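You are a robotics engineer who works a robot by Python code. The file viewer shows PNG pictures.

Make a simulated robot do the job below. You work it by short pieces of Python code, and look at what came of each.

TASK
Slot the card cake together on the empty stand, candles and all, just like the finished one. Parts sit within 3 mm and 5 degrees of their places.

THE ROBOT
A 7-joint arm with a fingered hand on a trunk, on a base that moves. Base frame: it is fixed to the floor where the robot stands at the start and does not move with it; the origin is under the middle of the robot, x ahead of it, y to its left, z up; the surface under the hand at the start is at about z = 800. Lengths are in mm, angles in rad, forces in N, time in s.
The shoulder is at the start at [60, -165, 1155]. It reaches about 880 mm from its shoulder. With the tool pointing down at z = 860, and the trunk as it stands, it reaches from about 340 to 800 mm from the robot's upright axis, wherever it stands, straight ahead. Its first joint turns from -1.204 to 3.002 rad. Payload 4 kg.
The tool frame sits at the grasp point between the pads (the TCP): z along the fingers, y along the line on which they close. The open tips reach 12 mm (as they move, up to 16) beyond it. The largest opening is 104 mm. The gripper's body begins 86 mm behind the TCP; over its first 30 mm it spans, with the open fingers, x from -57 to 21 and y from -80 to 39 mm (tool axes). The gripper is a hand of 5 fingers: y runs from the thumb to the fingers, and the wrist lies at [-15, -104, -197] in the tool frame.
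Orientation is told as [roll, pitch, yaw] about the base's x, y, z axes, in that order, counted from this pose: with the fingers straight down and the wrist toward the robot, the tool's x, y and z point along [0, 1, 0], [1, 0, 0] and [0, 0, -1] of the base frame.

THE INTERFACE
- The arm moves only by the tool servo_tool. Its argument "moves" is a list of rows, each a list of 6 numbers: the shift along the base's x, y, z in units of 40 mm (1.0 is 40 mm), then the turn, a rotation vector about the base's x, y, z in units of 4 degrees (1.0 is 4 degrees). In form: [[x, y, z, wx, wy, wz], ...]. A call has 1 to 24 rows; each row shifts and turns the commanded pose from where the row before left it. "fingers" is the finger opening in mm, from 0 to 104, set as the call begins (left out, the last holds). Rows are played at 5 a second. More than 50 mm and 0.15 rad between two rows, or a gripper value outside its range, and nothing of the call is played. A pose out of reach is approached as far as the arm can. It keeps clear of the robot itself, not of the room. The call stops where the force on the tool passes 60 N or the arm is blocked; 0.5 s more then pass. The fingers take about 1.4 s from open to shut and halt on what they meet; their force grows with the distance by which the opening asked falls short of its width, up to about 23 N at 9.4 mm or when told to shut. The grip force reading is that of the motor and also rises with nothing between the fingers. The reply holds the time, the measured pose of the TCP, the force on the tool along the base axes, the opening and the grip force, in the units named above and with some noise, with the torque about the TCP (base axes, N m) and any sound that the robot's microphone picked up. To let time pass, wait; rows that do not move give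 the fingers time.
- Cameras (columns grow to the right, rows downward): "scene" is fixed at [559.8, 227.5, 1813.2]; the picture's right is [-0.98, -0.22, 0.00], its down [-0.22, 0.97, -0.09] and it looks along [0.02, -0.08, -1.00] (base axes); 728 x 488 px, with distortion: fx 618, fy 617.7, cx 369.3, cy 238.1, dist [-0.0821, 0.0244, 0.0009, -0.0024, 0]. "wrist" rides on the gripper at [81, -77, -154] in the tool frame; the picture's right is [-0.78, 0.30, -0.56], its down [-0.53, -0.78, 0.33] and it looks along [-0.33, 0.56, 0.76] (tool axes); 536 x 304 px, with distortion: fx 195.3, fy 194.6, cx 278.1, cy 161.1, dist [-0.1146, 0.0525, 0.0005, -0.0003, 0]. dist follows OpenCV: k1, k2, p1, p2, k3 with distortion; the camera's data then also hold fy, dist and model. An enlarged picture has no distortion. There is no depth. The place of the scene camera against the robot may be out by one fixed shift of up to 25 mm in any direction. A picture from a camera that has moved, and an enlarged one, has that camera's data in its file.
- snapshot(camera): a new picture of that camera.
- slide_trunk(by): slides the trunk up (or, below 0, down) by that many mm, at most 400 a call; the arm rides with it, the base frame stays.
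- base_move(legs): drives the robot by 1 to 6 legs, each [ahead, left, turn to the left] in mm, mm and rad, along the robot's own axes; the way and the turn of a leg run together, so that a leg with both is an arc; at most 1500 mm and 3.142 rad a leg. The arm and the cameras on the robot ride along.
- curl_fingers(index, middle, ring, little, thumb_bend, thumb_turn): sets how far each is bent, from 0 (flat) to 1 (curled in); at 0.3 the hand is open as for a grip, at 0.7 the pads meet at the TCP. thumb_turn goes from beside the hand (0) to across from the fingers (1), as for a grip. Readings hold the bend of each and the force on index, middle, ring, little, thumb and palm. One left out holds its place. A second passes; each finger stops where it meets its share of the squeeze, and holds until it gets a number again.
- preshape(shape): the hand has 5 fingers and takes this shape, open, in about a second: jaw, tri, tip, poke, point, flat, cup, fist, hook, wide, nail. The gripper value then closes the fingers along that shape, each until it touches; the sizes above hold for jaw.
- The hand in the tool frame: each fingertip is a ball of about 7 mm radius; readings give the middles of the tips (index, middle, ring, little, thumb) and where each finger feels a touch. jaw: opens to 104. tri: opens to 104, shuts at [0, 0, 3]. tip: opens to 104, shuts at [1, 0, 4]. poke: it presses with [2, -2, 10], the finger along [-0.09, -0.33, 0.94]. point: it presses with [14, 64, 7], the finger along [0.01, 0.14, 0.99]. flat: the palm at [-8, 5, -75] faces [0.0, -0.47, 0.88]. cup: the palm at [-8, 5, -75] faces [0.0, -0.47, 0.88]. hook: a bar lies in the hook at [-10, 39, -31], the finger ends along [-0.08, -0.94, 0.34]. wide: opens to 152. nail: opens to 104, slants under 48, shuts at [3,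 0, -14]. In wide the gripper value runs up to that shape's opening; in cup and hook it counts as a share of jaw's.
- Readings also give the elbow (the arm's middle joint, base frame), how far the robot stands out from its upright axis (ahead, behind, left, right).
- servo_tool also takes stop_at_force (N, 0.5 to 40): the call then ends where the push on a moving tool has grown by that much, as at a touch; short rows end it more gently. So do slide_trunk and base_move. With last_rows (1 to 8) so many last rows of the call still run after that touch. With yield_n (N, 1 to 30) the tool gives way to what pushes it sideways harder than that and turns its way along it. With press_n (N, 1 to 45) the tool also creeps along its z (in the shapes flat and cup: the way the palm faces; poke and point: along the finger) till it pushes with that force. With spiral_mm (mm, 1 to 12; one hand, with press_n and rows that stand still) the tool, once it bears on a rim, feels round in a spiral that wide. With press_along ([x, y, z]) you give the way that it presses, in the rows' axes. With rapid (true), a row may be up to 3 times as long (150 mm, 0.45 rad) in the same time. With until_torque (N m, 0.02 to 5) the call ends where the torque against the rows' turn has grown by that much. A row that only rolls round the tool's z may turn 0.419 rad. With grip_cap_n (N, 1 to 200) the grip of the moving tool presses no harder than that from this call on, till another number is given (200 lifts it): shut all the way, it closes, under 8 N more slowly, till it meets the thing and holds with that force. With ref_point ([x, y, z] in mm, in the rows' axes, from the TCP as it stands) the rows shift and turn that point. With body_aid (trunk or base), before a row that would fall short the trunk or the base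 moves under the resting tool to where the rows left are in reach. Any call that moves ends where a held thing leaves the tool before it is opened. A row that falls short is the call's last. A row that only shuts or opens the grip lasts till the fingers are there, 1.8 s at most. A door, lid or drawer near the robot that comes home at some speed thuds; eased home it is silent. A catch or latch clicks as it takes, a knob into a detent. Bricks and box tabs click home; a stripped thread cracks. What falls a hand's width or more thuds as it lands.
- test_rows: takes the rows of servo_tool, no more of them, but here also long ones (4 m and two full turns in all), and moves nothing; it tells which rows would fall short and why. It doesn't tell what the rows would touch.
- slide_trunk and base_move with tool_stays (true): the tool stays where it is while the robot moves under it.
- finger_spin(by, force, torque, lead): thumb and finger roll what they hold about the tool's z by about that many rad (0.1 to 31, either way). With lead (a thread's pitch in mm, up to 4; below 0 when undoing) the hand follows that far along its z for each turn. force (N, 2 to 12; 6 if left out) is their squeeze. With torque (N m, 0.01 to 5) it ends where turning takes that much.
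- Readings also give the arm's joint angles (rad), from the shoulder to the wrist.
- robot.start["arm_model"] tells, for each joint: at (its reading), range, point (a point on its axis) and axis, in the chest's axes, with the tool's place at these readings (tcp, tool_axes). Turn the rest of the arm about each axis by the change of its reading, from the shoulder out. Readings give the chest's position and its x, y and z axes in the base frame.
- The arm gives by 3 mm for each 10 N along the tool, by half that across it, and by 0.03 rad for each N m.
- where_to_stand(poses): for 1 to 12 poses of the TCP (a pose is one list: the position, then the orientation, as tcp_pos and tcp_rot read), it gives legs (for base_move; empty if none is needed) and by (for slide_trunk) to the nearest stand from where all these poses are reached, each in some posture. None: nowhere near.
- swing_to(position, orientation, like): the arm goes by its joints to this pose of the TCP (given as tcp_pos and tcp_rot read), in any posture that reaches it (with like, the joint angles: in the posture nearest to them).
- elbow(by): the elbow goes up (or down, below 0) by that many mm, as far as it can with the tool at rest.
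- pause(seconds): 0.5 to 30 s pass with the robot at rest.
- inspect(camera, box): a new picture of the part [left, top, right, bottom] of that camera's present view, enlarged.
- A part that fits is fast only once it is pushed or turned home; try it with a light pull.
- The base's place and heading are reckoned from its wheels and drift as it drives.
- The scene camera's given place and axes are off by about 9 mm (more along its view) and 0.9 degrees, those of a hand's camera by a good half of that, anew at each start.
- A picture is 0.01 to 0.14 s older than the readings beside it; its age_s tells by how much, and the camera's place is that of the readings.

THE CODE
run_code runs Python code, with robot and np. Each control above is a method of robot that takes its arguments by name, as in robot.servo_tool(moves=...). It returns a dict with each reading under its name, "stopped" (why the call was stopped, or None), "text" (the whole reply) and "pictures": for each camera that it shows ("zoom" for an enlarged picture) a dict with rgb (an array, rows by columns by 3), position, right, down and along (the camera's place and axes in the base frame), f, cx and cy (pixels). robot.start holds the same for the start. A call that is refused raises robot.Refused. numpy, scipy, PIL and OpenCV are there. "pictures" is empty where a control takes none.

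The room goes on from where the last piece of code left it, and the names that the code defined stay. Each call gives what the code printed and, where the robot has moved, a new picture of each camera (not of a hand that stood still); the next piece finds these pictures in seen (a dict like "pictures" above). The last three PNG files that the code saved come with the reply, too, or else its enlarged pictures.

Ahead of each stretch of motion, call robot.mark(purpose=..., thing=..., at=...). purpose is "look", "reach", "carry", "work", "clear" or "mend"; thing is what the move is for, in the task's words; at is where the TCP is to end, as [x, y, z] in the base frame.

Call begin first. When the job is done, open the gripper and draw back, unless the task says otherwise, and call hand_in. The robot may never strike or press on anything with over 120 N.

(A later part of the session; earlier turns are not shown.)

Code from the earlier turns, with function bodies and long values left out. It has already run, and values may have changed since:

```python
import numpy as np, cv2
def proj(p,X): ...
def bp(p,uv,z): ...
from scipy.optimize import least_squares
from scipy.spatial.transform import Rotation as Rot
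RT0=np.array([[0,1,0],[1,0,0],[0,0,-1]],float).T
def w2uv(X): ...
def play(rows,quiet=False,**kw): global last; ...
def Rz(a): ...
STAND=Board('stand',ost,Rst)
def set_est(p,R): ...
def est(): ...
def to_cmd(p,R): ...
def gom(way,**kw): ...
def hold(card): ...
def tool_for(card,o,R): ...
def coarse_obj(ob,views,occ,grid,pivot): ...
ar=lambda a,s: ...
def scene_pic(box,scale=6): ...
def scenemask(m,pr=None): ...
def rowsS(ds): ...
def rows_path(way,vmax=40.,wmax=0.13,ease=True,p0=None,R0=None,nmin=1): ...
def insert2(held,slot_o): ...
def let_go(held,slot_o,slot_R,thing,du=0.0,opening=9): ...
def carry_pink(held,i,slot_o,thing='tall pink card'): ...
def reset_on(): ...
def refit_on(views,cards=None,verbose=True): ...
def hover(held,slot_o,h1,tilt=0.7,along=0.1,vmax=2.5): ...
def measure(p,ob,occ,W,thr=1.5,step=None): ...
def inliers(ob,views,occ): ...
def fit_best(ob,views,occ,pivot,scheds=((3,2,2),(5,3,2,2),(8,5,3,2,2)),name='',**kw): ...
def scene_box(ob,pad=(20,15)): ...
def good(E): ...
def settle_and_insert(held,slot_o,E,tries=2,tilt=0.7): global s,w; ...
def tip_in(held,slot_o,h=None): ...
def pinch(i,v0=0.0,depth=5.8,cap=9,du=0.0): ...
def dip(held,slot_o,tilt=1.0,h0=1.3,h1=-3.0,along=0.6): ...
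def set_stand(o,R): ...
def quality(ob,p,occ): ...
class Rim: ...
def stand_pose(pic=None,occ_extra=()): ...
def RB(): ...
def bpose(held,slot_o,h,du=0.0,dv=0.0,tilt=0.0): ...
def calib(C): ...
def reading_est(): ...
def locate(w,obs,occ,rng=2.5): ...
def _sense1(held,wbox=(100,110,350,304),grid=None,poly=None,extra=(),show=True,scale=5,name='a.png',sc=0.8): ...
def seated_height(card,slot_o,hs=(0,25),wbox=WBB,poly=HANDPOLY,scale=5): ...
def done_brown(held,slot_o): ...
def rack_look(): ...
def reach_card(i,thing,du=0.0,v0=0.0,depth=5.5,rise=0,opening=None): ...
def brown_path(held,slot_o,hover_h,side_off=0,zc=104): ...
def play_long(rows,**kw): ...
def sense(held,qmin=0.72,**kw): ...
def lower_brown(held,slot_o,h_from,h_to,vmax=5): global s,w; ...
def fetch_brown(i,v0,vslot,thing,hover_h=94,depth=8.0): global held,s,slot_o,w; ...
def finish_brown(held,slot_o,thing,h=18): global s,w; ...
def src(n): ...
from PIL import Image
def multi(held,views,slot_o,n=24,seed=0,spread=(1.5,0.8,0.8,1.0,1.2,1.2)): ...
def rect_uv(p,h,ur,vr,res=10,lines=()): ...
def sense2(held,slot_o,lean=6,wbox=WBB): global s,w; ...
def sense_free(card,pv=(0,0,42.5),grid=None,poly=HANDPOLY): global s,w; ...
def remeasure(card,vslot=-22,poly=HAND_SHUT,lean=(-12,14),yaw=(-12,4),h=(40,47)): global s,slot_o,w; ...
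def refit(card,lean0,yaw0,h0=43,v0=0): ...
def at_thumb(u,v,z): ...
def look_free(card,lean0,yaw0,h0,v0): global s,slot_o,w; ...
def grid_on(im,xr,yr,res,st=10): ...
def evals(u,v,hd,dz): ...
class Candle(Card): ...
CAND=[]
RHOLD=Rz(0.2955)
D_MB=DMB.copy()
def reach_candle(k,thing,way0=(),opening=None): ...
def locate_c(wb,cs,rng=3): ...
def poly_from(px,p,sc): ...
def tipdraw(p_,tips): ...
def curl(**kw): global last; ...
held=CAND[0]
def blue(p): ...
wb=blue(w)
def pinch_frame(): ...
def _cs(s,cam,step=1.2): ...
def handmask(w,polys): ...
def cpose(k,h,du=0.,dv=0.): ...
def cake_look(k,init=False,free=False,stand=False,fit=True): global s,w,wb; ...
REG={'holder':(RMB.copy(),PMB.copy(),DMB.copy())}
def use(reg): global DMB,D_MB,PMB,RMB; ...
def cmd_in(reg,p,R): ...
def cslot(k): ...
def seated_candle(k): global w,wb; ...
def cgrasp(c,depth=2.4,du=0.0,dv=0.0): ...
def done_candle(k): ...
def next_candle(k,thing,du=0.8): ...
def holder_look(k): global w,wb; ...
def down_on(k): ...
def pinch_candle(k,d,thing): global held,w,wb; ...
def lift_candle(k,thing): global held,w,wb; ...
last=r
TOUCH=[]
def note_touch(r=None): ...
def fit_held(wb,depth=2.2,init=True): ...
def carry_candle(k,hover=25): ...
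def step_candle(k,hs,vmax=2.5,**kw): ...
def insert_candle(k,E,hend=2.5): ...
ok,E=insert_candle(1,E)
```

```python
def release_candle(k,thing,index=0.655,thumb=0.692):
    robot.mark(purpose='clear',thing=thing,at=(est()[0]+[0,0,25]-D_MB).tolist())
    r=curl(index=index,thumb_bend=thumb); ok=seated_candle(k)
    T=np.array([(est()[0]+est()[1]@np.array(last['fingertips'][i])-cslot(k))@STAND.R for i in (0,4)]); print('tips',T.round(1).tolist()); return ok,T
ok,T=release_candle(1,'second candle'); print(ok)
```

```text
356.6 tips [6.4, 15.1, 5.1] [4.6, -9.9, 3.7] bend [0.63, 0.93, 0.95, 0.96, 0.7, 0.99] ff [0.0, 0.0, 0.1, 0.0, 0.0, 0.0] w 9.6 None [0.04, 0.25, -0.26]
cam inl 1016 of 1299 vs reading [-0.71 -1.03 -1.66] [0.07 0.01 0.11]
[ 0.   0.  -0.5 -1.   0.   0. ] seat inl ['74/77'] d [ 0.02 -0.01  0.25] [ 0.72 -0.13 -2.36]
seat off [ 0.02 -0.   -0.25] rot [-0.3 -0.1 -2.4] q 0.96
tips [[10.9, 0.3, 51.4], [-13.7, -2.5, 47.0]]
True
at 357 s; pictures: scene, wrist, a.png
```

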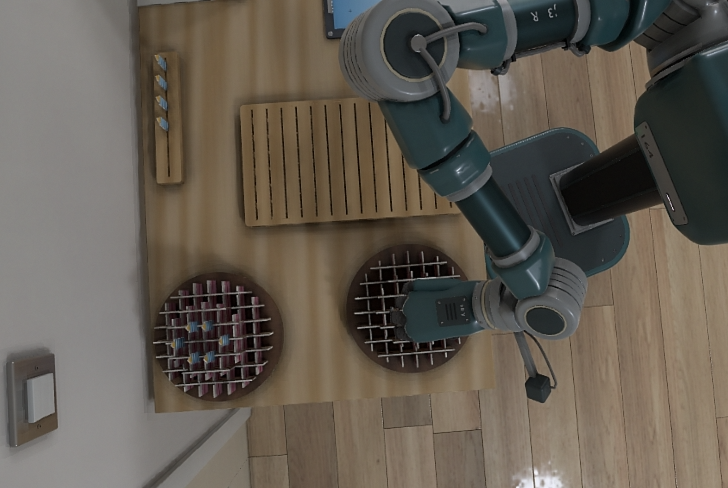

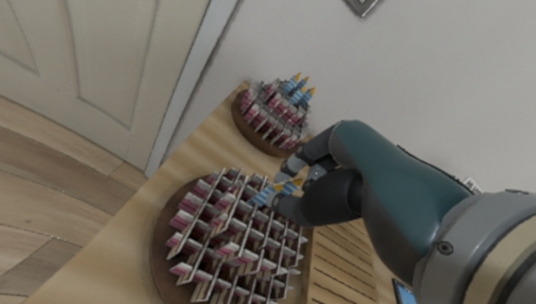

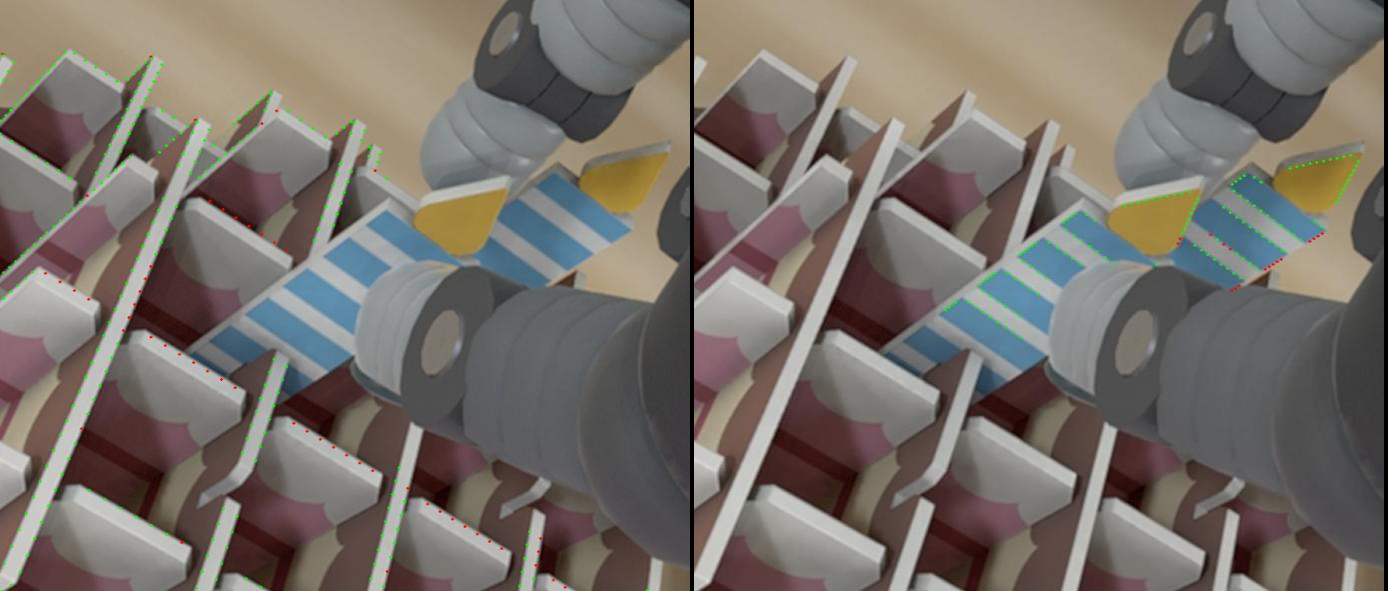

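```python
PC=np.array([6.2,3.6,3.5])
def next_candle(k,thing,du=0.8):
    c=CAND[k]; gp,Rg=cgrasp(c); p,R=est(); U=STAND.R[:,0]; V=STAND.R[:,1]
    Rm_,Pm_,Dm_=REG['holder']; robot.mark(purpose='reach',thing=thing,at=(gp-Dm_).tolist())
    up=[np.r_[(U*du*f+[0,0,z])/40,0,0,0].tolist() for f,z in ((1,3),(0,7),(0,11))]
    p1=p+U*du+[0,0,21]; pc,Rc=to_cmd(p1,R)
    e1=cmd_in('holder',gp+RHOLD@[-30,10,66],Rg); e2=cmd_in('holder',gp+RHOLD@[-5,2,42],Rg); e3=cmd_in('holder',gp+RHOLD@[-1,1.5,30],Rg)
    way=[to_cmd(p1+[0,0,12]-V*3,R),to_cmd(p1+[0,0,22]-V*45+U*12,R),e1,e2,e3]
    rows=up+rows_path(way,38,0.1,p0=pc,R0=Rc)+[[0,0,-4/40,0,0,0]]; t=robot.test_rows(moves=rows)['text']; assert 'every row' in t,t
    r=play(rows); print(len(rows),r['joint angles']); use('holder'); set_est(*reading_est())
done_candle(1); next_candle(2,'third candle',du=1.2)
sc_=scenemask(scene_pic([375,280,440,340])); Image.fromarray(rect_uv(sc_,117,(-50,50),(-40,40),10,(0,22,-22))).save('b.png')
T=holder_look(2)
assert T[0,0]>8.5 and T[1,0]<-8.5
d=down_on(2)
```

```text
t361.0 tcp [929.5, 60.8, 881.9] [0.001, -0.252, 0.349] lag [ 0.6  0.2 -0.5] [ 0.002  0.001 -0.   ] F [-0.1, -0.5, 0.2] T [0.05, -0.01, 0.0] w 10.3 ff [0.0, 0.0, 0.1, 0.0, 0.0, 0.0] stop None
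    ["joints allow a turn about the tool's z of: [1.92, -0.349]"]
20 [1.724, 0.916, -2.138, 1.415, -2.395, 0.627, -1.777]
cam inl 373 of 414 vs reading [ 0.13 -0.49 -0.69] [-0.06  0.04  0.09]
tips in candle [[11.6, 2.0, 71.9], [-11.2, -1.0, 66.9]] q 0.89
t362.6 tcp [929.2, 58.5, 857.7] [0.002, -0.252, 0.349] lag [-0.3 -1.1  0.2] [0.005 0.002 0.001] F [-0.1, -0.2, 1.0] T [0.01, 0.03, 0.01] w 10.3 ff [0.1, 0.1, 0.0, 0.0, 0.0, 0.0] stop None
    ["joints allow a turn about the tool's z of: [1.92, -0.349]"]
cam inl 208 of 244 vs reading [ 1.3  -0.77 -0.75] [-0.04  0.03  0.08]
tips in candle [[11.9, -0.3, 47.6], [-11.0, -3.3, 42.6]] q 0.84
to go [ 0.03  1.27 -0.56]
at 363 s; pictures: scene, wrist, b.png, a.png
```

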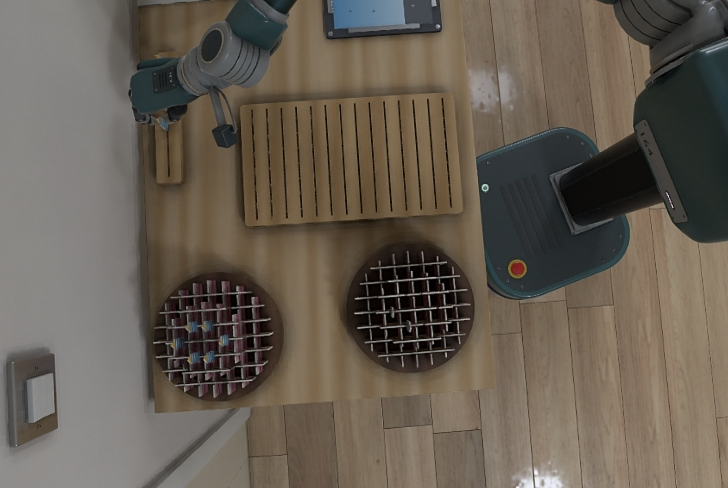

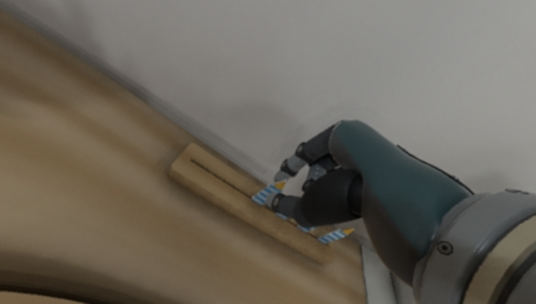

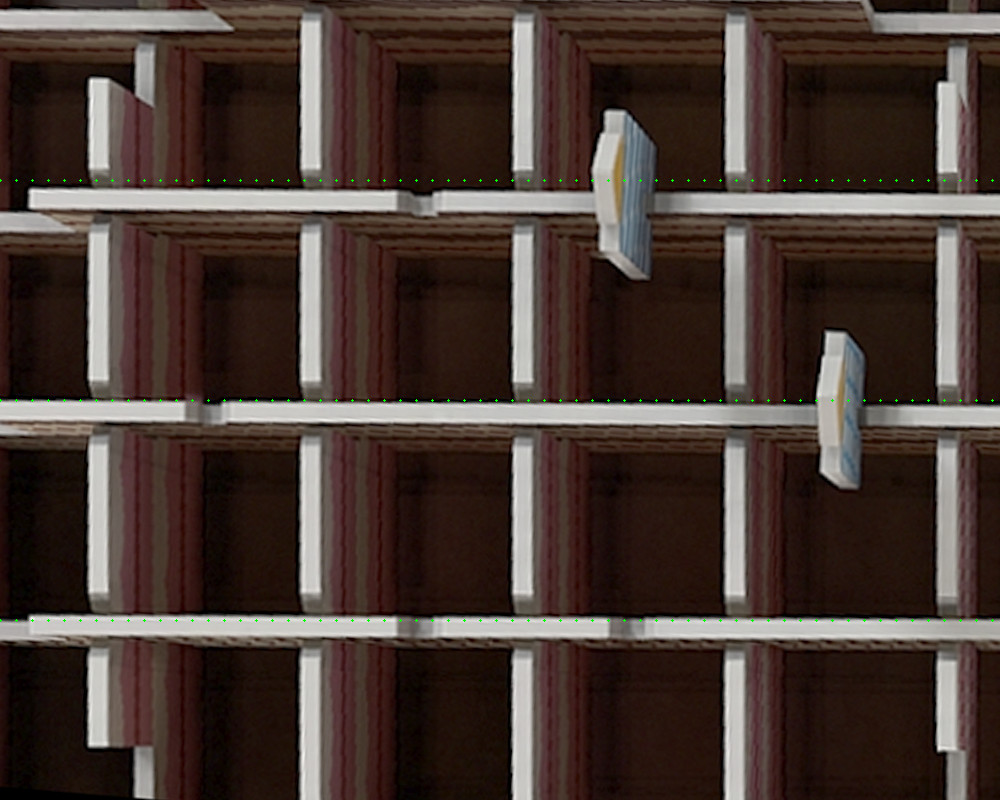

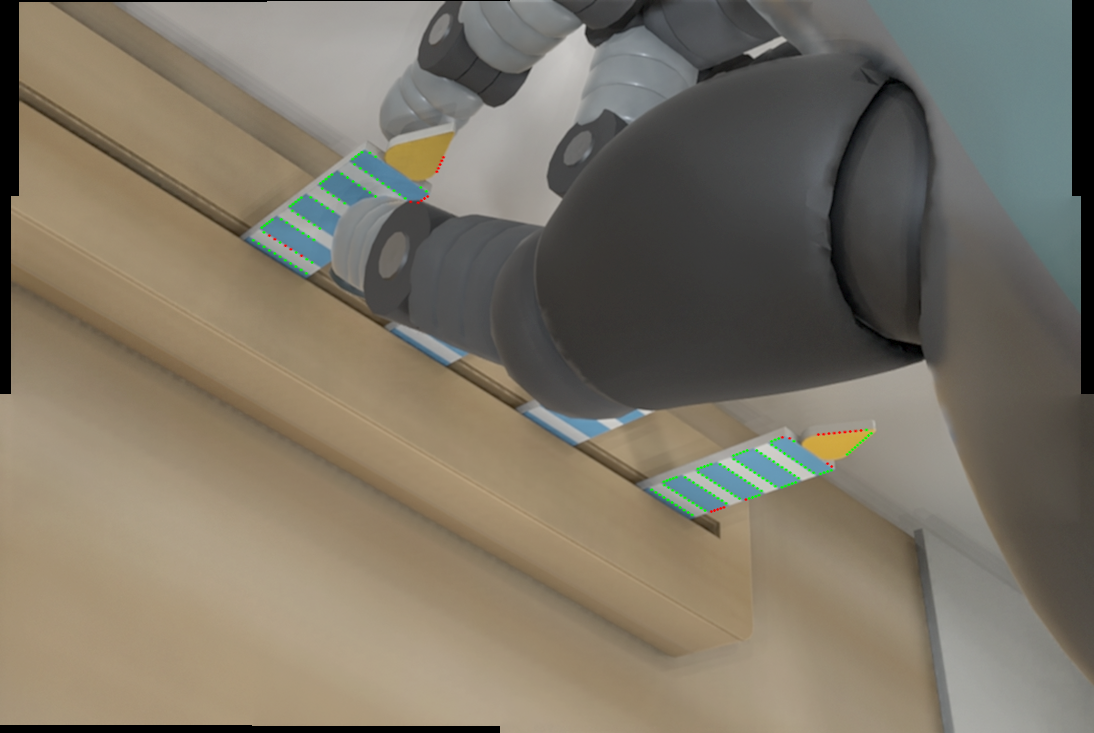

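```python
YAWOFF=np.radians(1.5)
def cpose(k,h,du=0.,dv=0.): return tool_for(held,cslot(k)+STAND.R@[du,dv,h],STAND.R@Rz(YAWOFF))
def pinch_candle(k,d,thing):
    global last
    if np.abs(d).max()>1.4: play([np.r_[RHOLD@d*0.8/40,0,0,0].tolist()],quiet=True)
    r=curl(index=0.707,thumb_bend=0.735); TOUCH[:]=[]
    if min(r['finger forces'][0],r['finger forces'][4])<0.7:
        r=robot.pause(seconds=0.5); last=r; print(r['finger forces'],r.get('touch'))
    note_touch(); ff=r['finger forces']; return ff[0]>0.55 and ff[4]>0.55
ok=pinch_candle(2,d,'third candle'); print(ok)
if ok:
    lift_candle(2,'third candle')
    if held.q>0.8 and last['finger forces'][0]>0.6: carry_candle(2); E=cake_look(2,stand=True)
```

```text
363.4 tips [6.9, 12.9, 5.2] [6.4, -3.2, 0.7] bend [0.64, 0.93, 0.95, 0.96, 0.73, 0.99] ff [0.0, 0.0, 0.1, 0.1, 0.1, 0.0] w 1.6 None [-0.02, 0.12, -0.26]
[0.3, 0.0, 0.0, 0.0, 0.2, 0.0] None
False
at 364 s; pictures: scene, wrist
```

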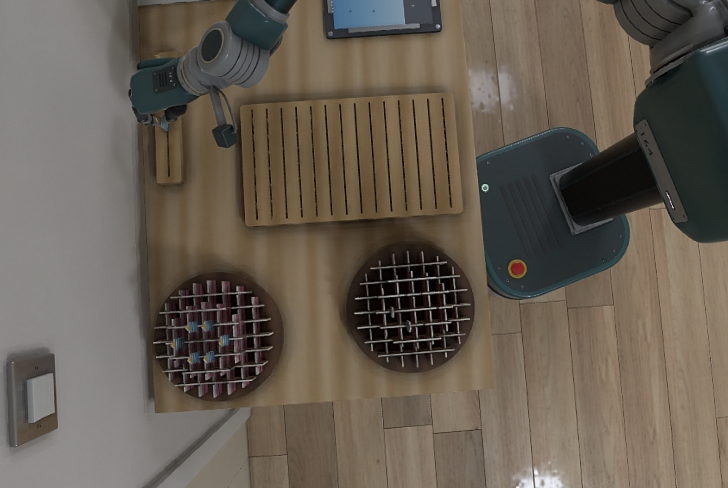

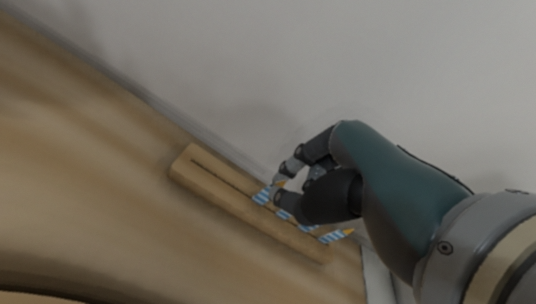

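```python
r=curl(index=0.707); note_touch()
```

```text
364.8 tips [6.9, 12.9, 5.2] [6.4, -3.2, 0.7] bend [0.64, 0.93, 0.95, 0.96, 0.73, 0.99] ff [0.3, 0.0, 0.0, 0.0, 0.3, 0.0] w 1.2 None [0.21, -0.23, 0.0]
at 365 s; pictures: scene, wrist
```

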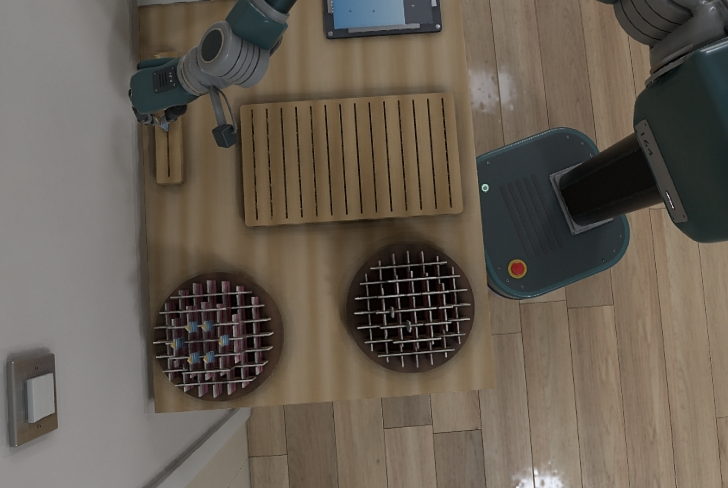

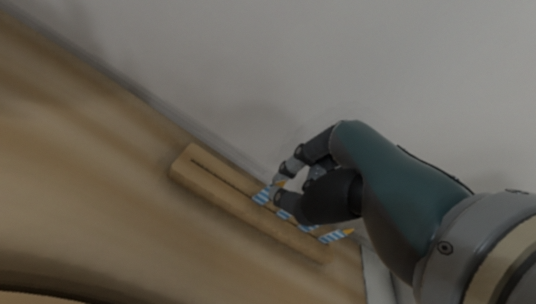

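```python
r=play([[0]*6],grip_cap_n=8); print(r['fingertips'][0],r['fingertips'][4],r['shape'],r['grip_force'])
r=curl(index=0.705); note_touch(); print(r['grip_force'])
```

```text
t365.1 tcp [929.1, 58.5, 857.8] [0.001, -0.252, 0.349] lag [-0.4 -1.1  0.3] [0.004 0.002 0.001] F [0.1, 0.1, 0.1] T [0.05, 0.02, -0.01] w 0.9 ff [0.5, 0.0, 0.0, 0.0, 0.4, 0.0] stop None
    ['mean force: [-0.17, 0.09, -0.27]', 'touch: [[7.1, 5.9, 3.4], -, -, -, [5.8, 4.2, 2.8]]', "joints allow a turn about the tool's z of: [1.92, -0.349]"]
[7.0, 11.8, 4.4] [6.4, -3.2, 0.7] fingers 0.4
366.2 tips [6.2, 12.9, 4.8] [6.9, -1.9, 1.8] bend [0.65, 0.93, 0.95, 0.96, 0.71, 0.99] ff [1.6, 0.0, 0.0, 0.1, 1.8, 0.1] w 0.0 [[7.3, 6.6, 3.9], None, None, None, [7.7, 4.0, 3.9]] [0.17, -0.09, 0.51]
1.6
at 366 s; pictures: scene, wrist
```

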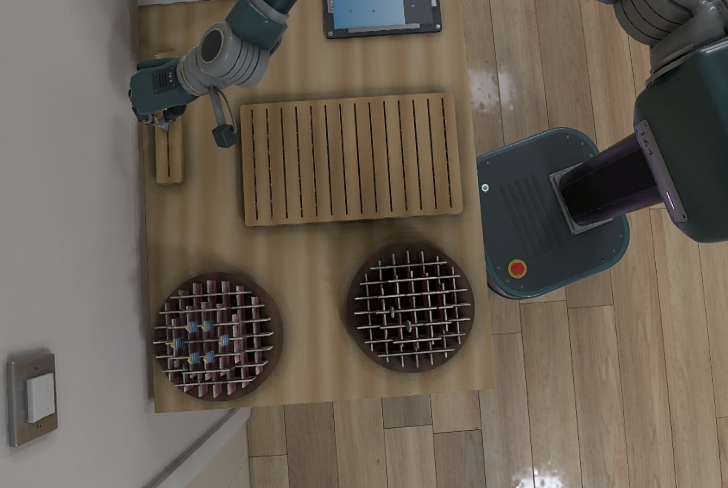

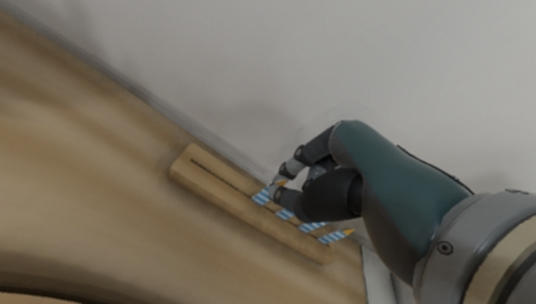

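```python
lift_candle(2,'third candle')
if held.q>0.8 and last['finger forces'][0]>0.6: carry_candle(2); E=cake_look(2,stand=True)
```

```text
t367.7 tcp [929.5, 57.9, 875.8] [0.002, -0.252, 0.349] lag [ 0.  -1.7 -0.7] [0.005 0.002 0.001] F [-0.6, 0.2, 0.0] T [0.02, -0.02, -0.02] w 0.0 ff [1.5, 0.0, 0.0, 0.0, 1.6, 0.0] stop None
    ['touch: [[6.5, 6.5, 4.1], -, -, -, [6.6, 3.9, 2.7]]', "joints allow a turn about the tool's z of: [1.92, -0.349]"]
[6.2, 12.9, 4.8] [6.9, -1.9, 1.8]
cam inl 344 of 370 vs reading [ 0.92  0.48 -0.09] [-0.04  0.03  0.06]
 held: q 0.99 n 155 bias 0.33 pinch in candle [ 0.15 -0.68 47.13] rot [-0.38 15.16 -3.07]
q 0.9870967741935484
t371.5 tcp [493.0, 233.2, 963.6] [0.004, -0.262, 0.402] lag [-1.7 -0.  -0.3] [0.    0.002 0.006] F [-0.7, -0.9, -0.3] T [-0.01, 0.0, 0.01] w 0.0 ff [1.5, 0.0, 0.0, 0.0, 1.6, 0.1] stop None
    ['touch: [[6.2, 5.7, 4.1], -, -, -, [6.8, 4.1, 3.6]]', "joints allow a turn about the tool's z of: [4.538, -1.571]"]
17 [1.864, 0.223, -1.913, 2.253, -2.241, 1.744, -0.892]
stand moved since start [2.63 0.09 0.  ] [ 0.    0.   -0.88] rim n 119
cam inl 980 of 1412 vs reading [-1.52 -1.01  0.1 ] [0.09 0.05 0.08]
 held: q 0.99 n 155 bias 0.18 pinch in candle [ 0.13 -1.13 47.02] rot [-0.51 15.   -3.5 ]
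off (u,v,h) at bottom, slit end, top: [[-3.21, -0.12, 24.82], [-3.21, -0.14, 24.82], [-3.21, -0.18, 24.82]] rot [0.1 0.  1.5] q 0.99
at 372 s; pictures: scene, wrist, a.png
```

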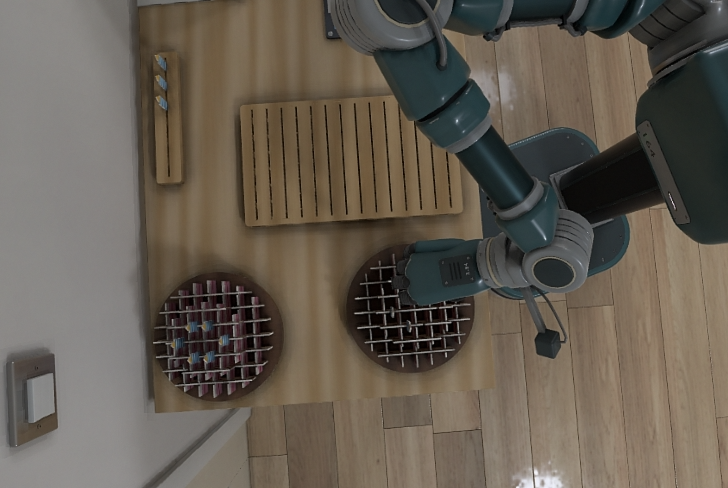

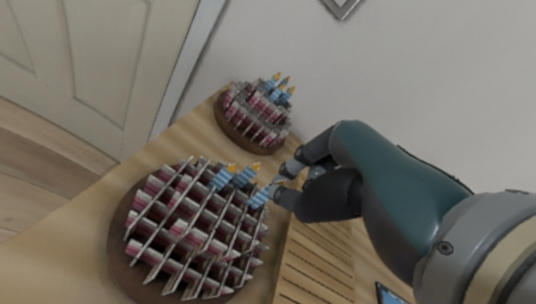

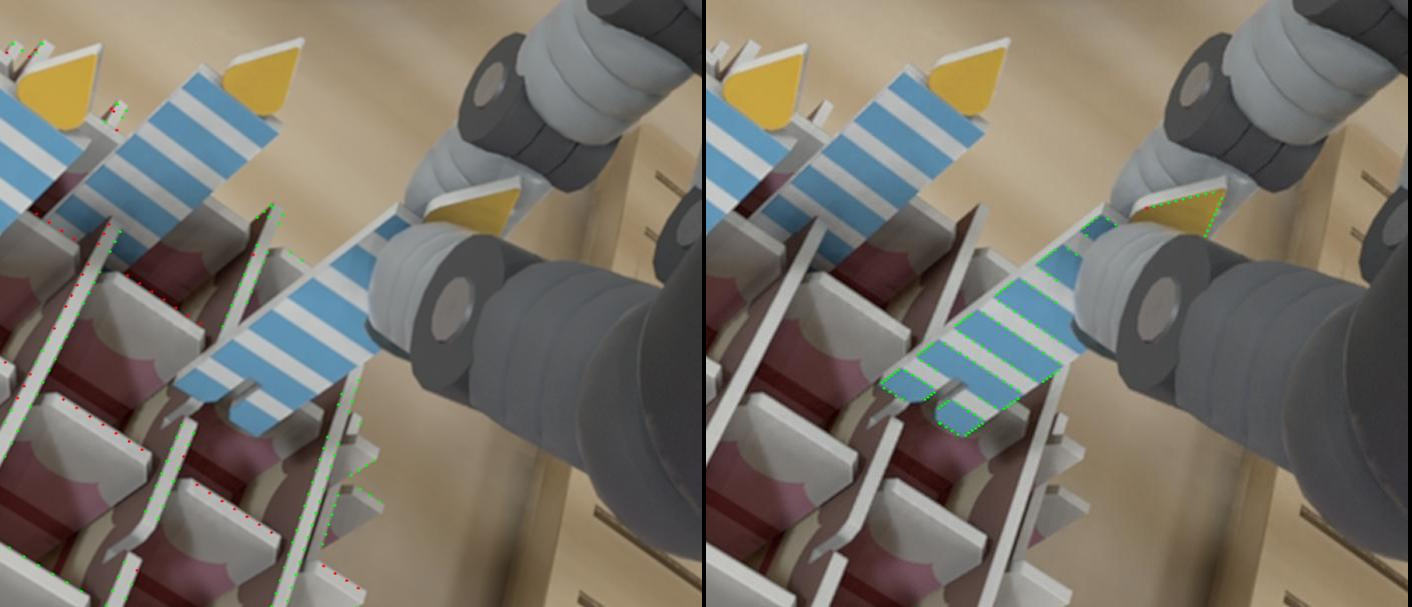

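```python
ok,E=insert_candle(2,E); print(ok)
if ok: ok,T=release_candle(2,'third candle',index=0.658,thumb=0.695); print(ok)
```

```text
t372.5 tcp [497.3, 233.6, 960.2] [0.006, -0.262, 0.402] lag [-0.4 -0.8  0.3] [0.003 0.003 0.006] F [-0.2, 0.4, 1.0] T [-0.03, 0.03, -0.02] w 0.0 ff [1.5, 0.0, 0.1, 0.0, 1.5, 0.0] stop None
    ['touch: [[7.2, 5.9, 3.7], -, -, -, [7.4, 4.0, 3.7]]', "joints allow a turn about the tool's z of: [4.538, -1.571]"]
cam inl 969 of 1371 vs reading [-1.03 -0.8  -0.6 ] [0.03 0.04 0.09]
 held: q 0.99 n 155 bias 0.2 pinch in candle [ 0.1  -1.22 46.97] rot [-0.47 15.   -3.35]
off (u,v,h) at bottom, slit end, top: [[1.43, -0.78, 20.82], [1.43, -0.81, 20.82], [1.43, -0.9, 20.82]] rot [0.1 0.  1.7] q 0.99
t374.0 tcp [494.8, 234.6, 950.1] [0.006, -0.26, 0.402] lag [-1.2 -0.2  0.5] [0.004 0.006 0.008] F [-0.4, 0.8, 0.0] T [0.02, -0.01, -0.01] w 0.0 ff [1.5, 0.0, 0.0, 0.0, 1.5, 0.0] stop None
    ['touch: [[7.8, 6.3, 4.1], -, -, -, [7.3, 4.0, 5.1]]', "joints allow a turn about the tool's z of: [4.538, -1.571]"]
cam inl 956 of 1378 vs reading [ 0.21 -1.18 -1.01] [ 0.05 -0.01  0.05]
 held: q 0.98 n 115 bias 0.23 pinch in candle [ 0.1  -0.94 46.74] rot [-0.76 15.05 -3.54]
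off (u,v,h) at bottom, slit end, top: [[0.57, 0.27, 10.24], [0.59, 0.29, 10.24], [0.67, 0.37, 10.24]] rot [-0.1  0.1  1.4] q 0.98
t375.6 tcp [495.5, 233.6, 941.3] [0.004, -0.269, 0.402] lag [-0.  -0.6 -0.5] [ 0.004 -0.002  0.006] F [-0.7, 0.9, -0.3] T [-0.01, -0.01, 0.0] w 0.0 ff [1.6, 0.1, 0.0, 0.0, 1.6, 0.1] stop None
    ['touch: [[7.8, 5.7, 4.6], -, -, -, [6.7, 4.3, 4.7]]', "joints allow a turn about the tool's z of: [4.538, -1.571]"]
cam inl 929 of 1350 vs reading [-0.92 -0.21  0.67] [0.09 0.05 0.11]
 held: q 0.98 n 88 bias 0.19 pinch in candle [ 0.11 -0.7  46.67] rot [-0.65 15.3  -3.82]
off (u,v,h) at bottom, slit end, top: [[0.06, 0.09, 3.07], [0.04, 0.09, 3.07], [-0.03, 0.09, 3.07]] rot [-0.  -0.1  1.2] q 0.98
True
376.9 tips [5.9, 14.1, 5.2] [6.1, -10.7, 4.2] bend [0.64, 0.93, 0.95, 0.96, 0.7, 0.99] ff [0.1, 0.1, 0.0, 0.1, 0.1, 0.0] w 9.1 None [-0.12, 0.01, 0.02]
cam inl 925 of 1327 vs reading [-0.26 -0.57 -0.42] [0.1  0.04 0.08]
[ 0.   0.  -0.5  0.   1.   0. ] seat inl ['88/91'] d [ 0.   -0.02  0.27] [-0.08 -1.03 -1.6 ]
seat off [ 0.01 -0.02 -0.23] rot [-0.1 -0.  -1.6] q 0.97
tips [[9.5, -1.6, 50.7], [-14.6, -3.5, 45.1]]
True
at 377 s; pictures: scene, wrist, a.png
```

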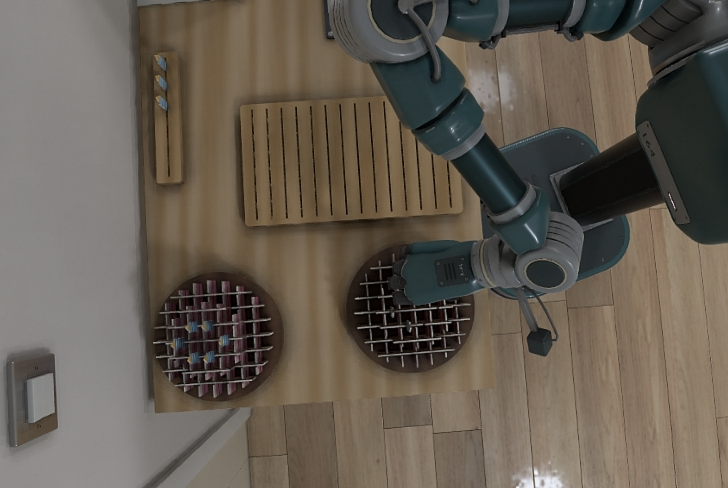

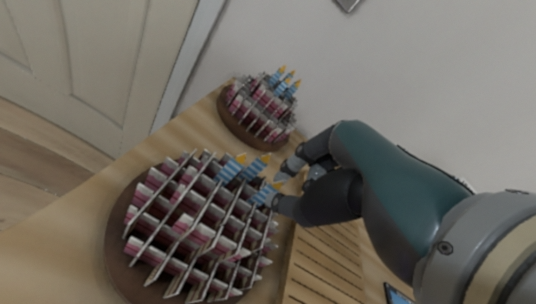

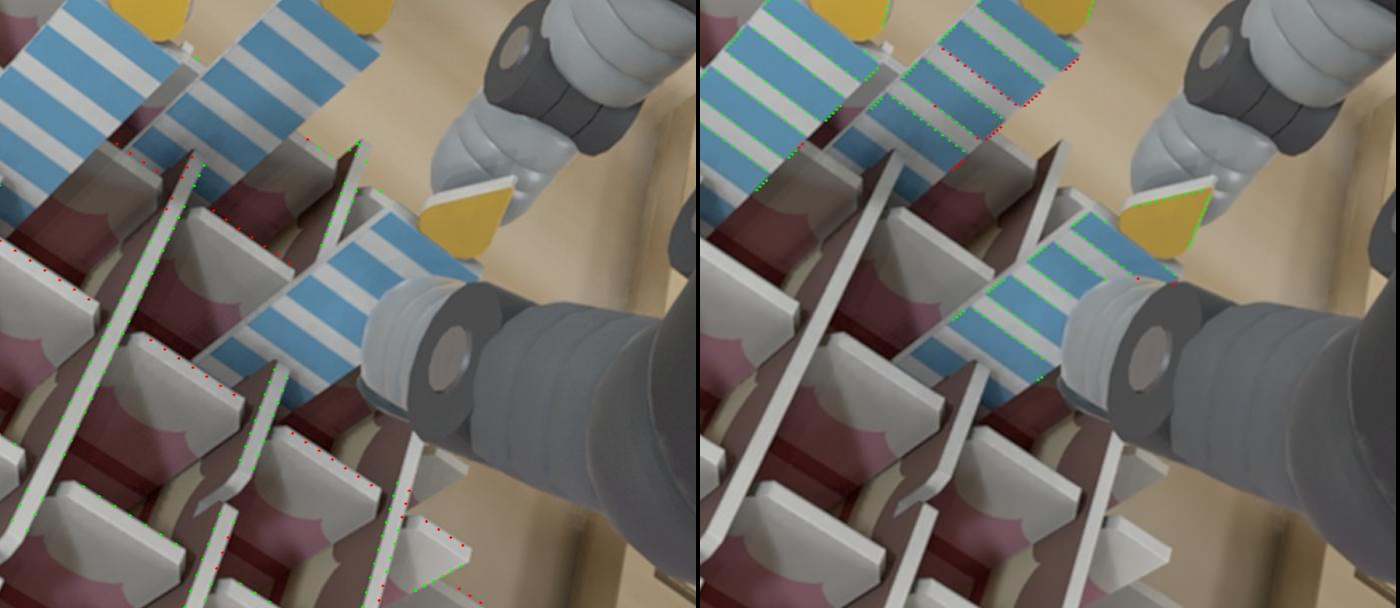

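```python
done_candle(2); next_candle(3,'fourth candle',du=1.8)
sc_=scenemask(scene_pic([375,280,440,340])); Image.fromarray(rect_uv(sc_,117,(-50,50),(-40,40),10,(0,22,-22))).save('b.png')
T=holder_look(3)
assert T[0,0]>8.5 and T[1,0]<-8.5
d=down_on(3)
```

```text
t381.0 tcp [938.6, 27.4, 881.8] [-0.003, -0.255, 0.352] lag [-0.4 -0.9 -0.6] [-0.    -0.003  0.002] F [-0.2, 0.0, -0.2] T [0.02, 0.02, -0.01] w 8.3 ff [0.0, 0.0, 0.1, 0.0, 0.1, 0.0] stop None
    ["joints allow a turn about the tool's z of: [2.094, -0.349]"]
19 [1.702, 0.99, -2.108, 1.408, -2.388, 0.585, -1.854]
cam inl 263 of 275 vs reading [ 0.73 -1.05  0.14] [-0.03  0.    0.04]
tips in candle [[9.8, 0.0, 73.1], [-14.6, -1.0, 66.8]] q 0.95
t382.8 tcp [941.2, 28.9, 857.8] [-0.003, -0.254, 0.352] lag [1.4 0.1 0.9] [-0.001 -0.006  0.004] F [0.1, 0.7, -0.6] T [0.02, -0.03, -0.01] w 8.3 ff [0.0, 0.0, 0.0, 0.0, 0.1, 0.1] stop None
    ["joints allow a turn about the tool's z of: [1.92, -0.349]"]
cam inl 77 of 80 vs reading [-0.73  0.15 -0.3 ] [-0.  0.  0.]
tips in candle [[11.3, 1.9, 48.6], [-13.1, 0.9, 42.4]] q 0.96
to go [-0.58 -1.61 -1.06]
at 383 s; pictures: scene, wrist, b.png, a.png
```

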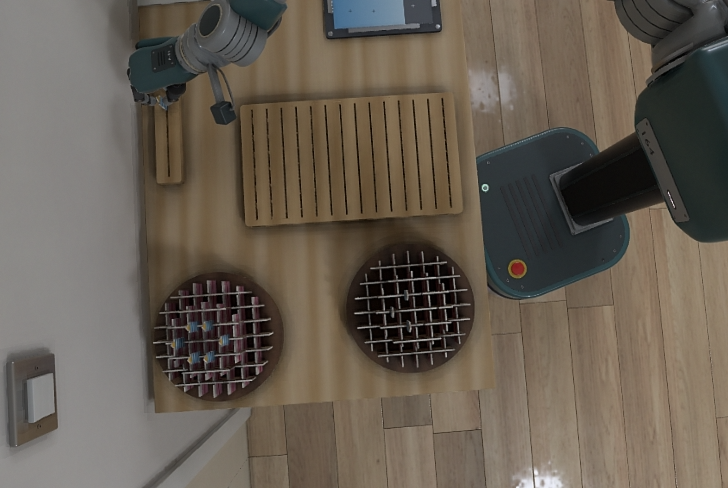

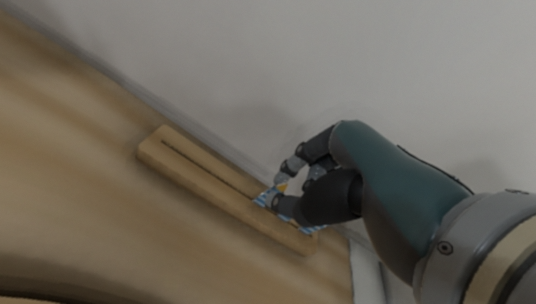

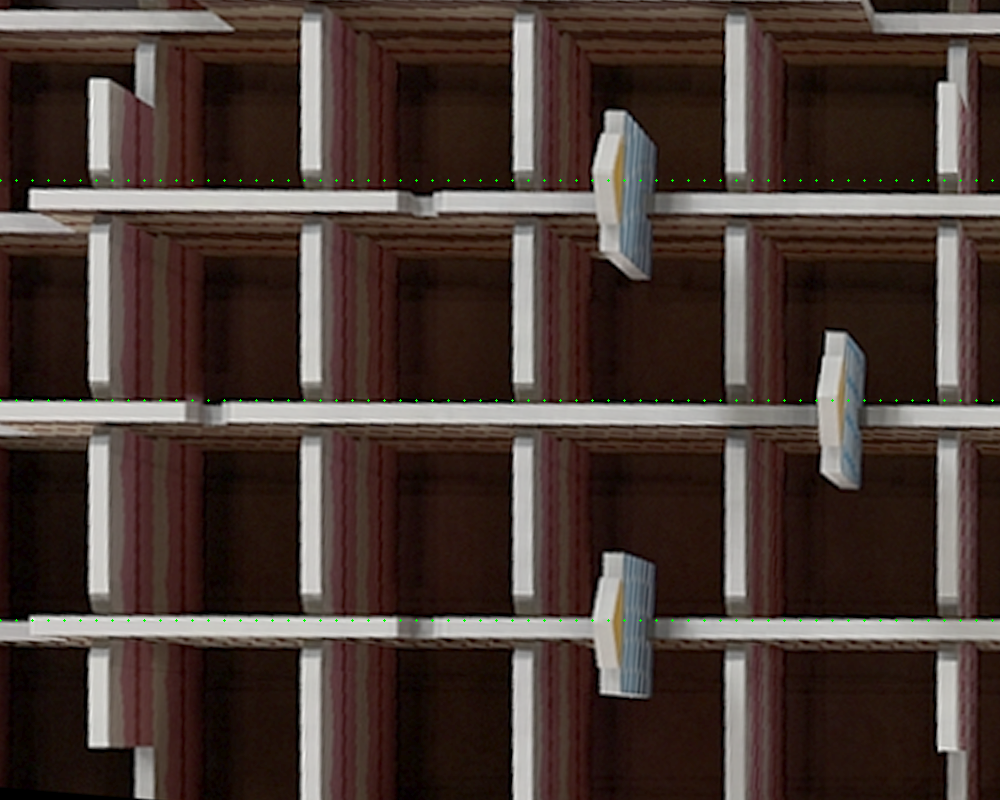

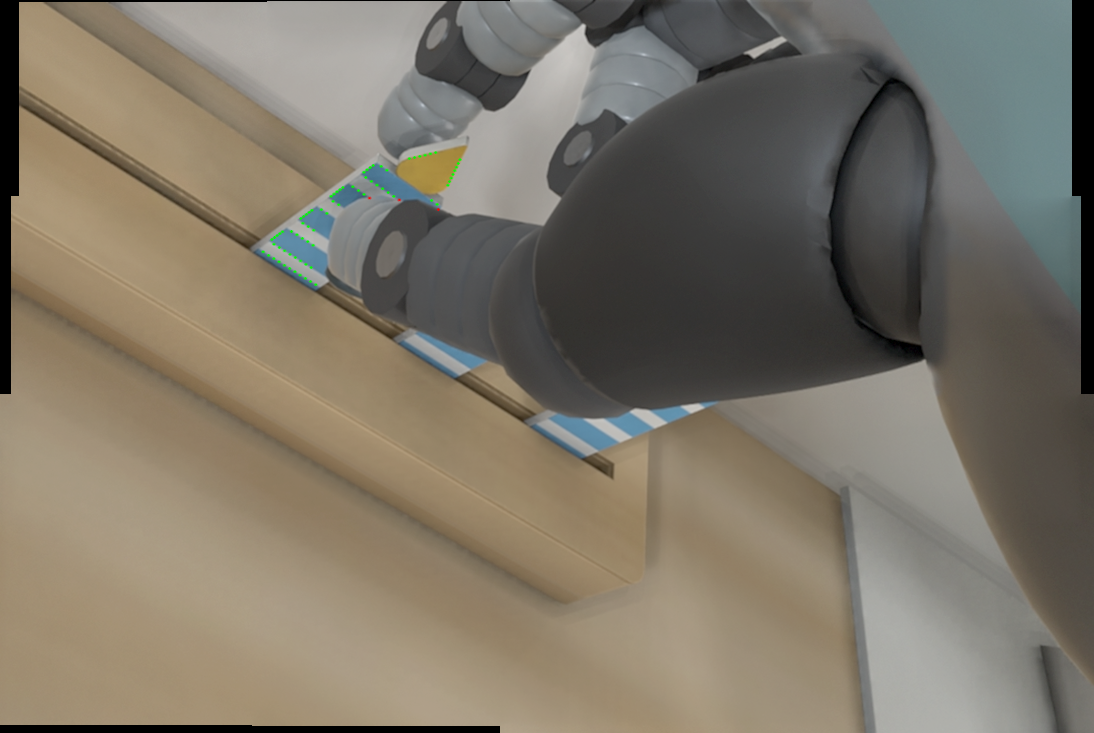

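```python
print('box foot',[w2uv(bp(wb,np.array(q),802.)).round(0) for q in [(843,490),(860,700)]])
YAWOFF=np.radians(2.5)
ok=pinch_candle(3,d,'fourth candle'); print(ok)
if ok:
    lift_candle(3,'fourth candle')
    if held.q>0.8 and last['finger forces'][0]>0.6: carry_candle(3); E=cake_look(3,stand=True)
```

```text
box foot [array([ 969., -440.,  802.]), array([ 915., -438.,  802.])]
384.5 tips [6.7, 10.4, 5.9] [7.1, -2.2, 1.0] bend [0.64, 0.93, 0.95, 0.96, 0.73, 0.99] ff [1.4, 0.1, 0.0, 0.0, 1.5, 0.0] w 0.0 [[7.4, 6.3, 3.5], None, None, None, [7.1, 3.5, 2.9]] [-0.09, 0.03, 0.41]
True
t385.9 tcp [940.3, 26.4, 876.5] [-0.003, -0.252, 0.352] lag [ 0.6 -1.   1.4] [-0.002 -0.004  0.004] F [0.0, 0.5, -1.0] T [0.01, 0.01, 0.01] w 0.0 ff [2.0, 0.1, 0.1, 0.1, 2.1, 0.0] stop None
    ['touch: [[7.2, 7.4, 4.3], -, -, -, [6.4, 5.5, 3.4]]', "joints allow a turn about the tool's z of: [1.92, -0.349]"]
[7.0, 12.2, 5.3] [7.1, -2.2, 1.0]
cam inl 225 of 229 vs reading [ 0.36  0.59 -0.69] [-0.01  0.    0.02]
 held: q 1.0 n 149 bias 0.3 pinch in candle [-0.05 -0.03 45.5 ] rot [-1.1  16.71 -1.88]
q 1.0
t390.1 tcp [459.1, 268.0, 962.2] [0.02, -0.291, 0.396] lag [-0.4 -0.8  0.2] [0.001 0.001 0.006] F [0.9, 0.5, 0.0] T [0.02, -0.01, 0.02] w 0.0 ff [1.9, 0.0, 0.0, 0.0, 2.1, 0.0] stop None
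    ['touch: [[7.8, 6.9, 4.4], -, -, -, [6.9, 5.0, 3.0]]', "joints allow a turn about the tool's z of: [4.363, -1.745]"]
19 [1.894, 0.049, -1.922, 2.157, -2.185, 1.751, -0.801]
stand moved since start [2.66 0.06 0.  ] [ 0.    0.   -0.87] rim n 131
cam inl 1108 of 1454 vs reading [-0.26 -0.8   0.14] [-0.01  0.11 -0.05]
 held: q 0.99 n 150 bias 0.18 pinch in candle [-0.   -0.22 45.84] rot [-1.41 17.03 -1.77]
off (u,v,h) at bottom, slit end, top: [[-1.06, -1.32, 25.16], [-0.98, -1.28, 25.16], [-0.68, -1.09, 25.15]] rot [-0.3  0.4  2.8] q 0.99
at 390 s; pictures: scene, wrist, a.png
```

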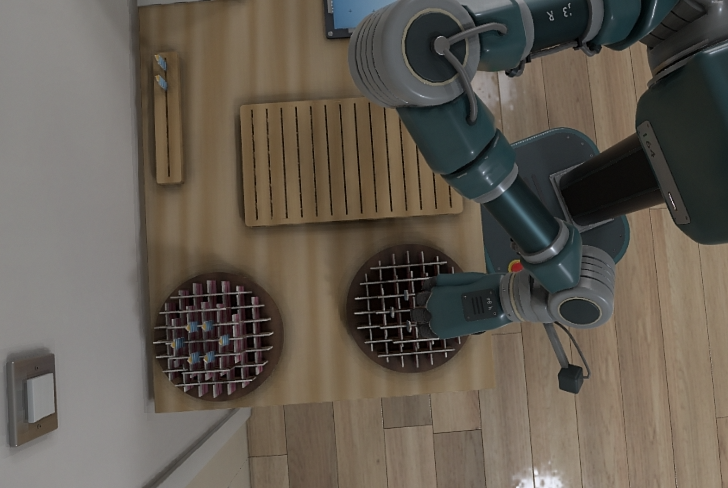

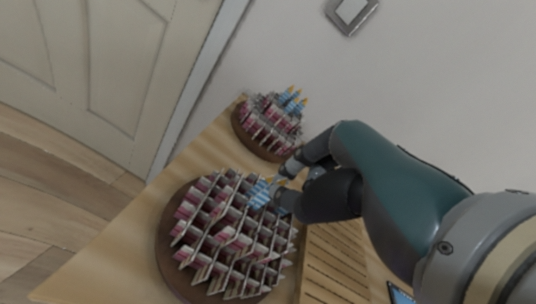

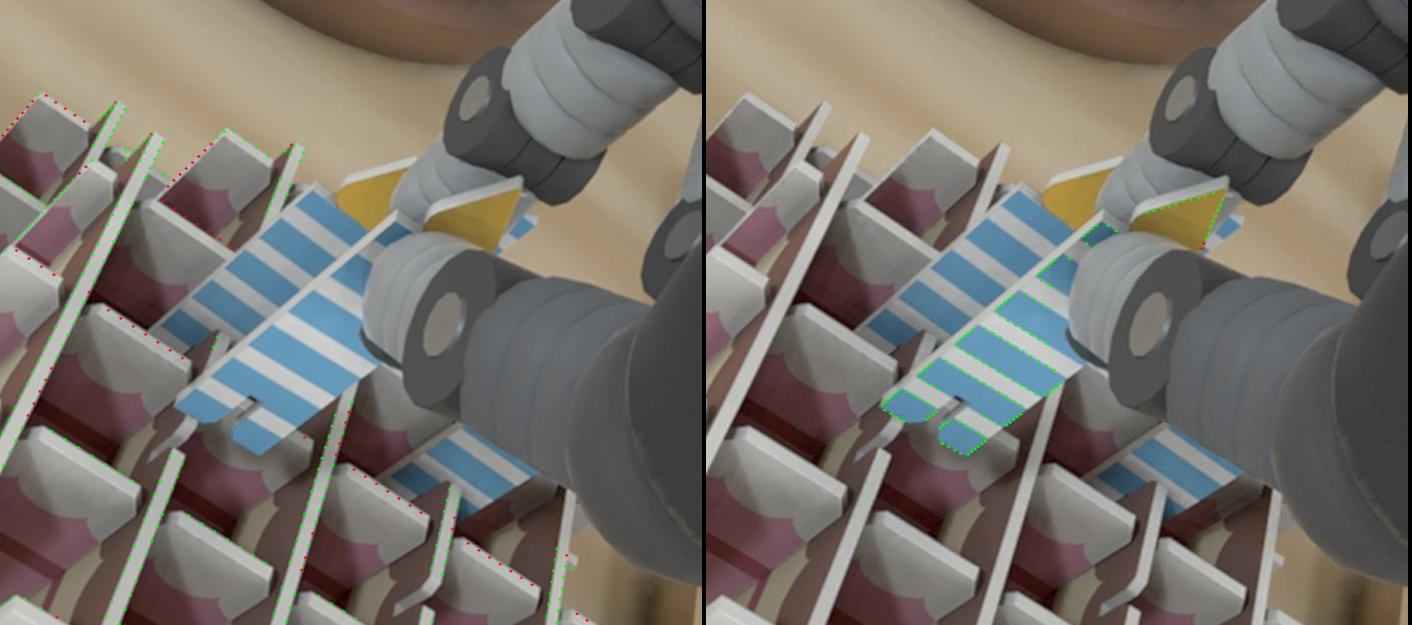

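```python
ok,E=insert_candle(3,E,hend=4.3); print(ok)
```

```text
t391.2 tcp [459.8, 270.1, 957.9] [0.027, -0.296, 0.382] lag [0.  0.1 0.3] [ 0.003  0.004 -0.   ] F [-0.5, -0.2, 0.1] T [0.0, -0.01, 0.03] w 0.0 ff [1.9, 0.1, 0.0, 0.1, 1.8, 0.0] stop None
    ['touch: [[6.6, 6.9, 3.6], -, -, -, [7.0, 5.5, 3.3]]', "joints allow a turn about the tool's z of: [4.363, -1.92]"]
cam inl 1115 of 1442 vs reading [-1.06 -1.06 -0.09] [0.1  0.03 0.09]
 held: q 0.99 n 150 bias 0.14 pinch in candle [ 0.04 -0.17 46.12] rot [-1.35 17.14 -1.72]
off (u,v,h) at bottom, slit end, top: [[0.03, 0.47, 20.47], [0.06, 0.42, 20.47], [0.2, 0.22, 20.47]] rot [0.3 0.2 2.3] q 0.99
t392.6 tcp [459.4, 268.9, 948.9] [0.018, -0.302, 0.394] lag [-0.3 -0.8  1.3] [0.001 0.001 0.006] F [-0.5, 0.1, 0.5] T [0.03, -0.01, 0.02] w 0.0 ff [1.9, 0.1, 0.1, 0.1, 1.8, 0.0] stop None
    ['touch: [[6.6, 7.5, 3.3], -, -, -, [7.5, 4.9, 3.4]]', "joints allow a turn about the tool's z of: [4.363, -1.92]"]
cam inl 1082 of 1385 vs reading [-0.16 -0.43 -1.51] [0.06 0.02 0.03]
 held: q 1.0 n 110 bias 0.22 pinch in candle [ 0.03 -0.17 46.12] rot [-1.18 17.05 -1.73]
off (u,v,h) at bottom, slit end, top: [[0.42, -0.13, 10.13], [0.38, -0.13, 10.13], [0.2, -0.1, 10.13]] rot [-0.  -0.3  2.8] q 1.0
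t394.0 tcp [458.3, 268.6, 943.4] [0.018, -0.302, 0.384] lag [-1.1 -1.2  1.6] [ 0.001 -0.004  0.002] F [0.5, 0.1, 0.0] T [-0.01, 0.03, -0.04] w 0.0 ff [2.0, 0.1, 0.0, 0.0, 1.9, 0.1] stop None
    ['touch: [[6.5, 7.0, 3.7], -, -, -, [7.4, 5.4, 3.5]]', "joints allow a turn about the tool's z of: [4.363, -1.92]"]
cam inl 1046 of 1366 vs reading [ 0.04 -0.24 -0.47] [0.08 0.05 0.09]
 held: q 0.99 n 96 bias 0.19 pinch in candle [ 0.05 -0.24 46.17] rot [-1.48 16.34 -1.83]
off (u,v,h) at bottom, slit end, top: [[0.18, -0.17, 5.66], [0.02, -0.12, 5.65], [-0.66, 0.06, 5.65]] rot [-0.3 -1.   2.2] q 0.99
True
at 394 s; pictures: scene, wrist, a.png
```

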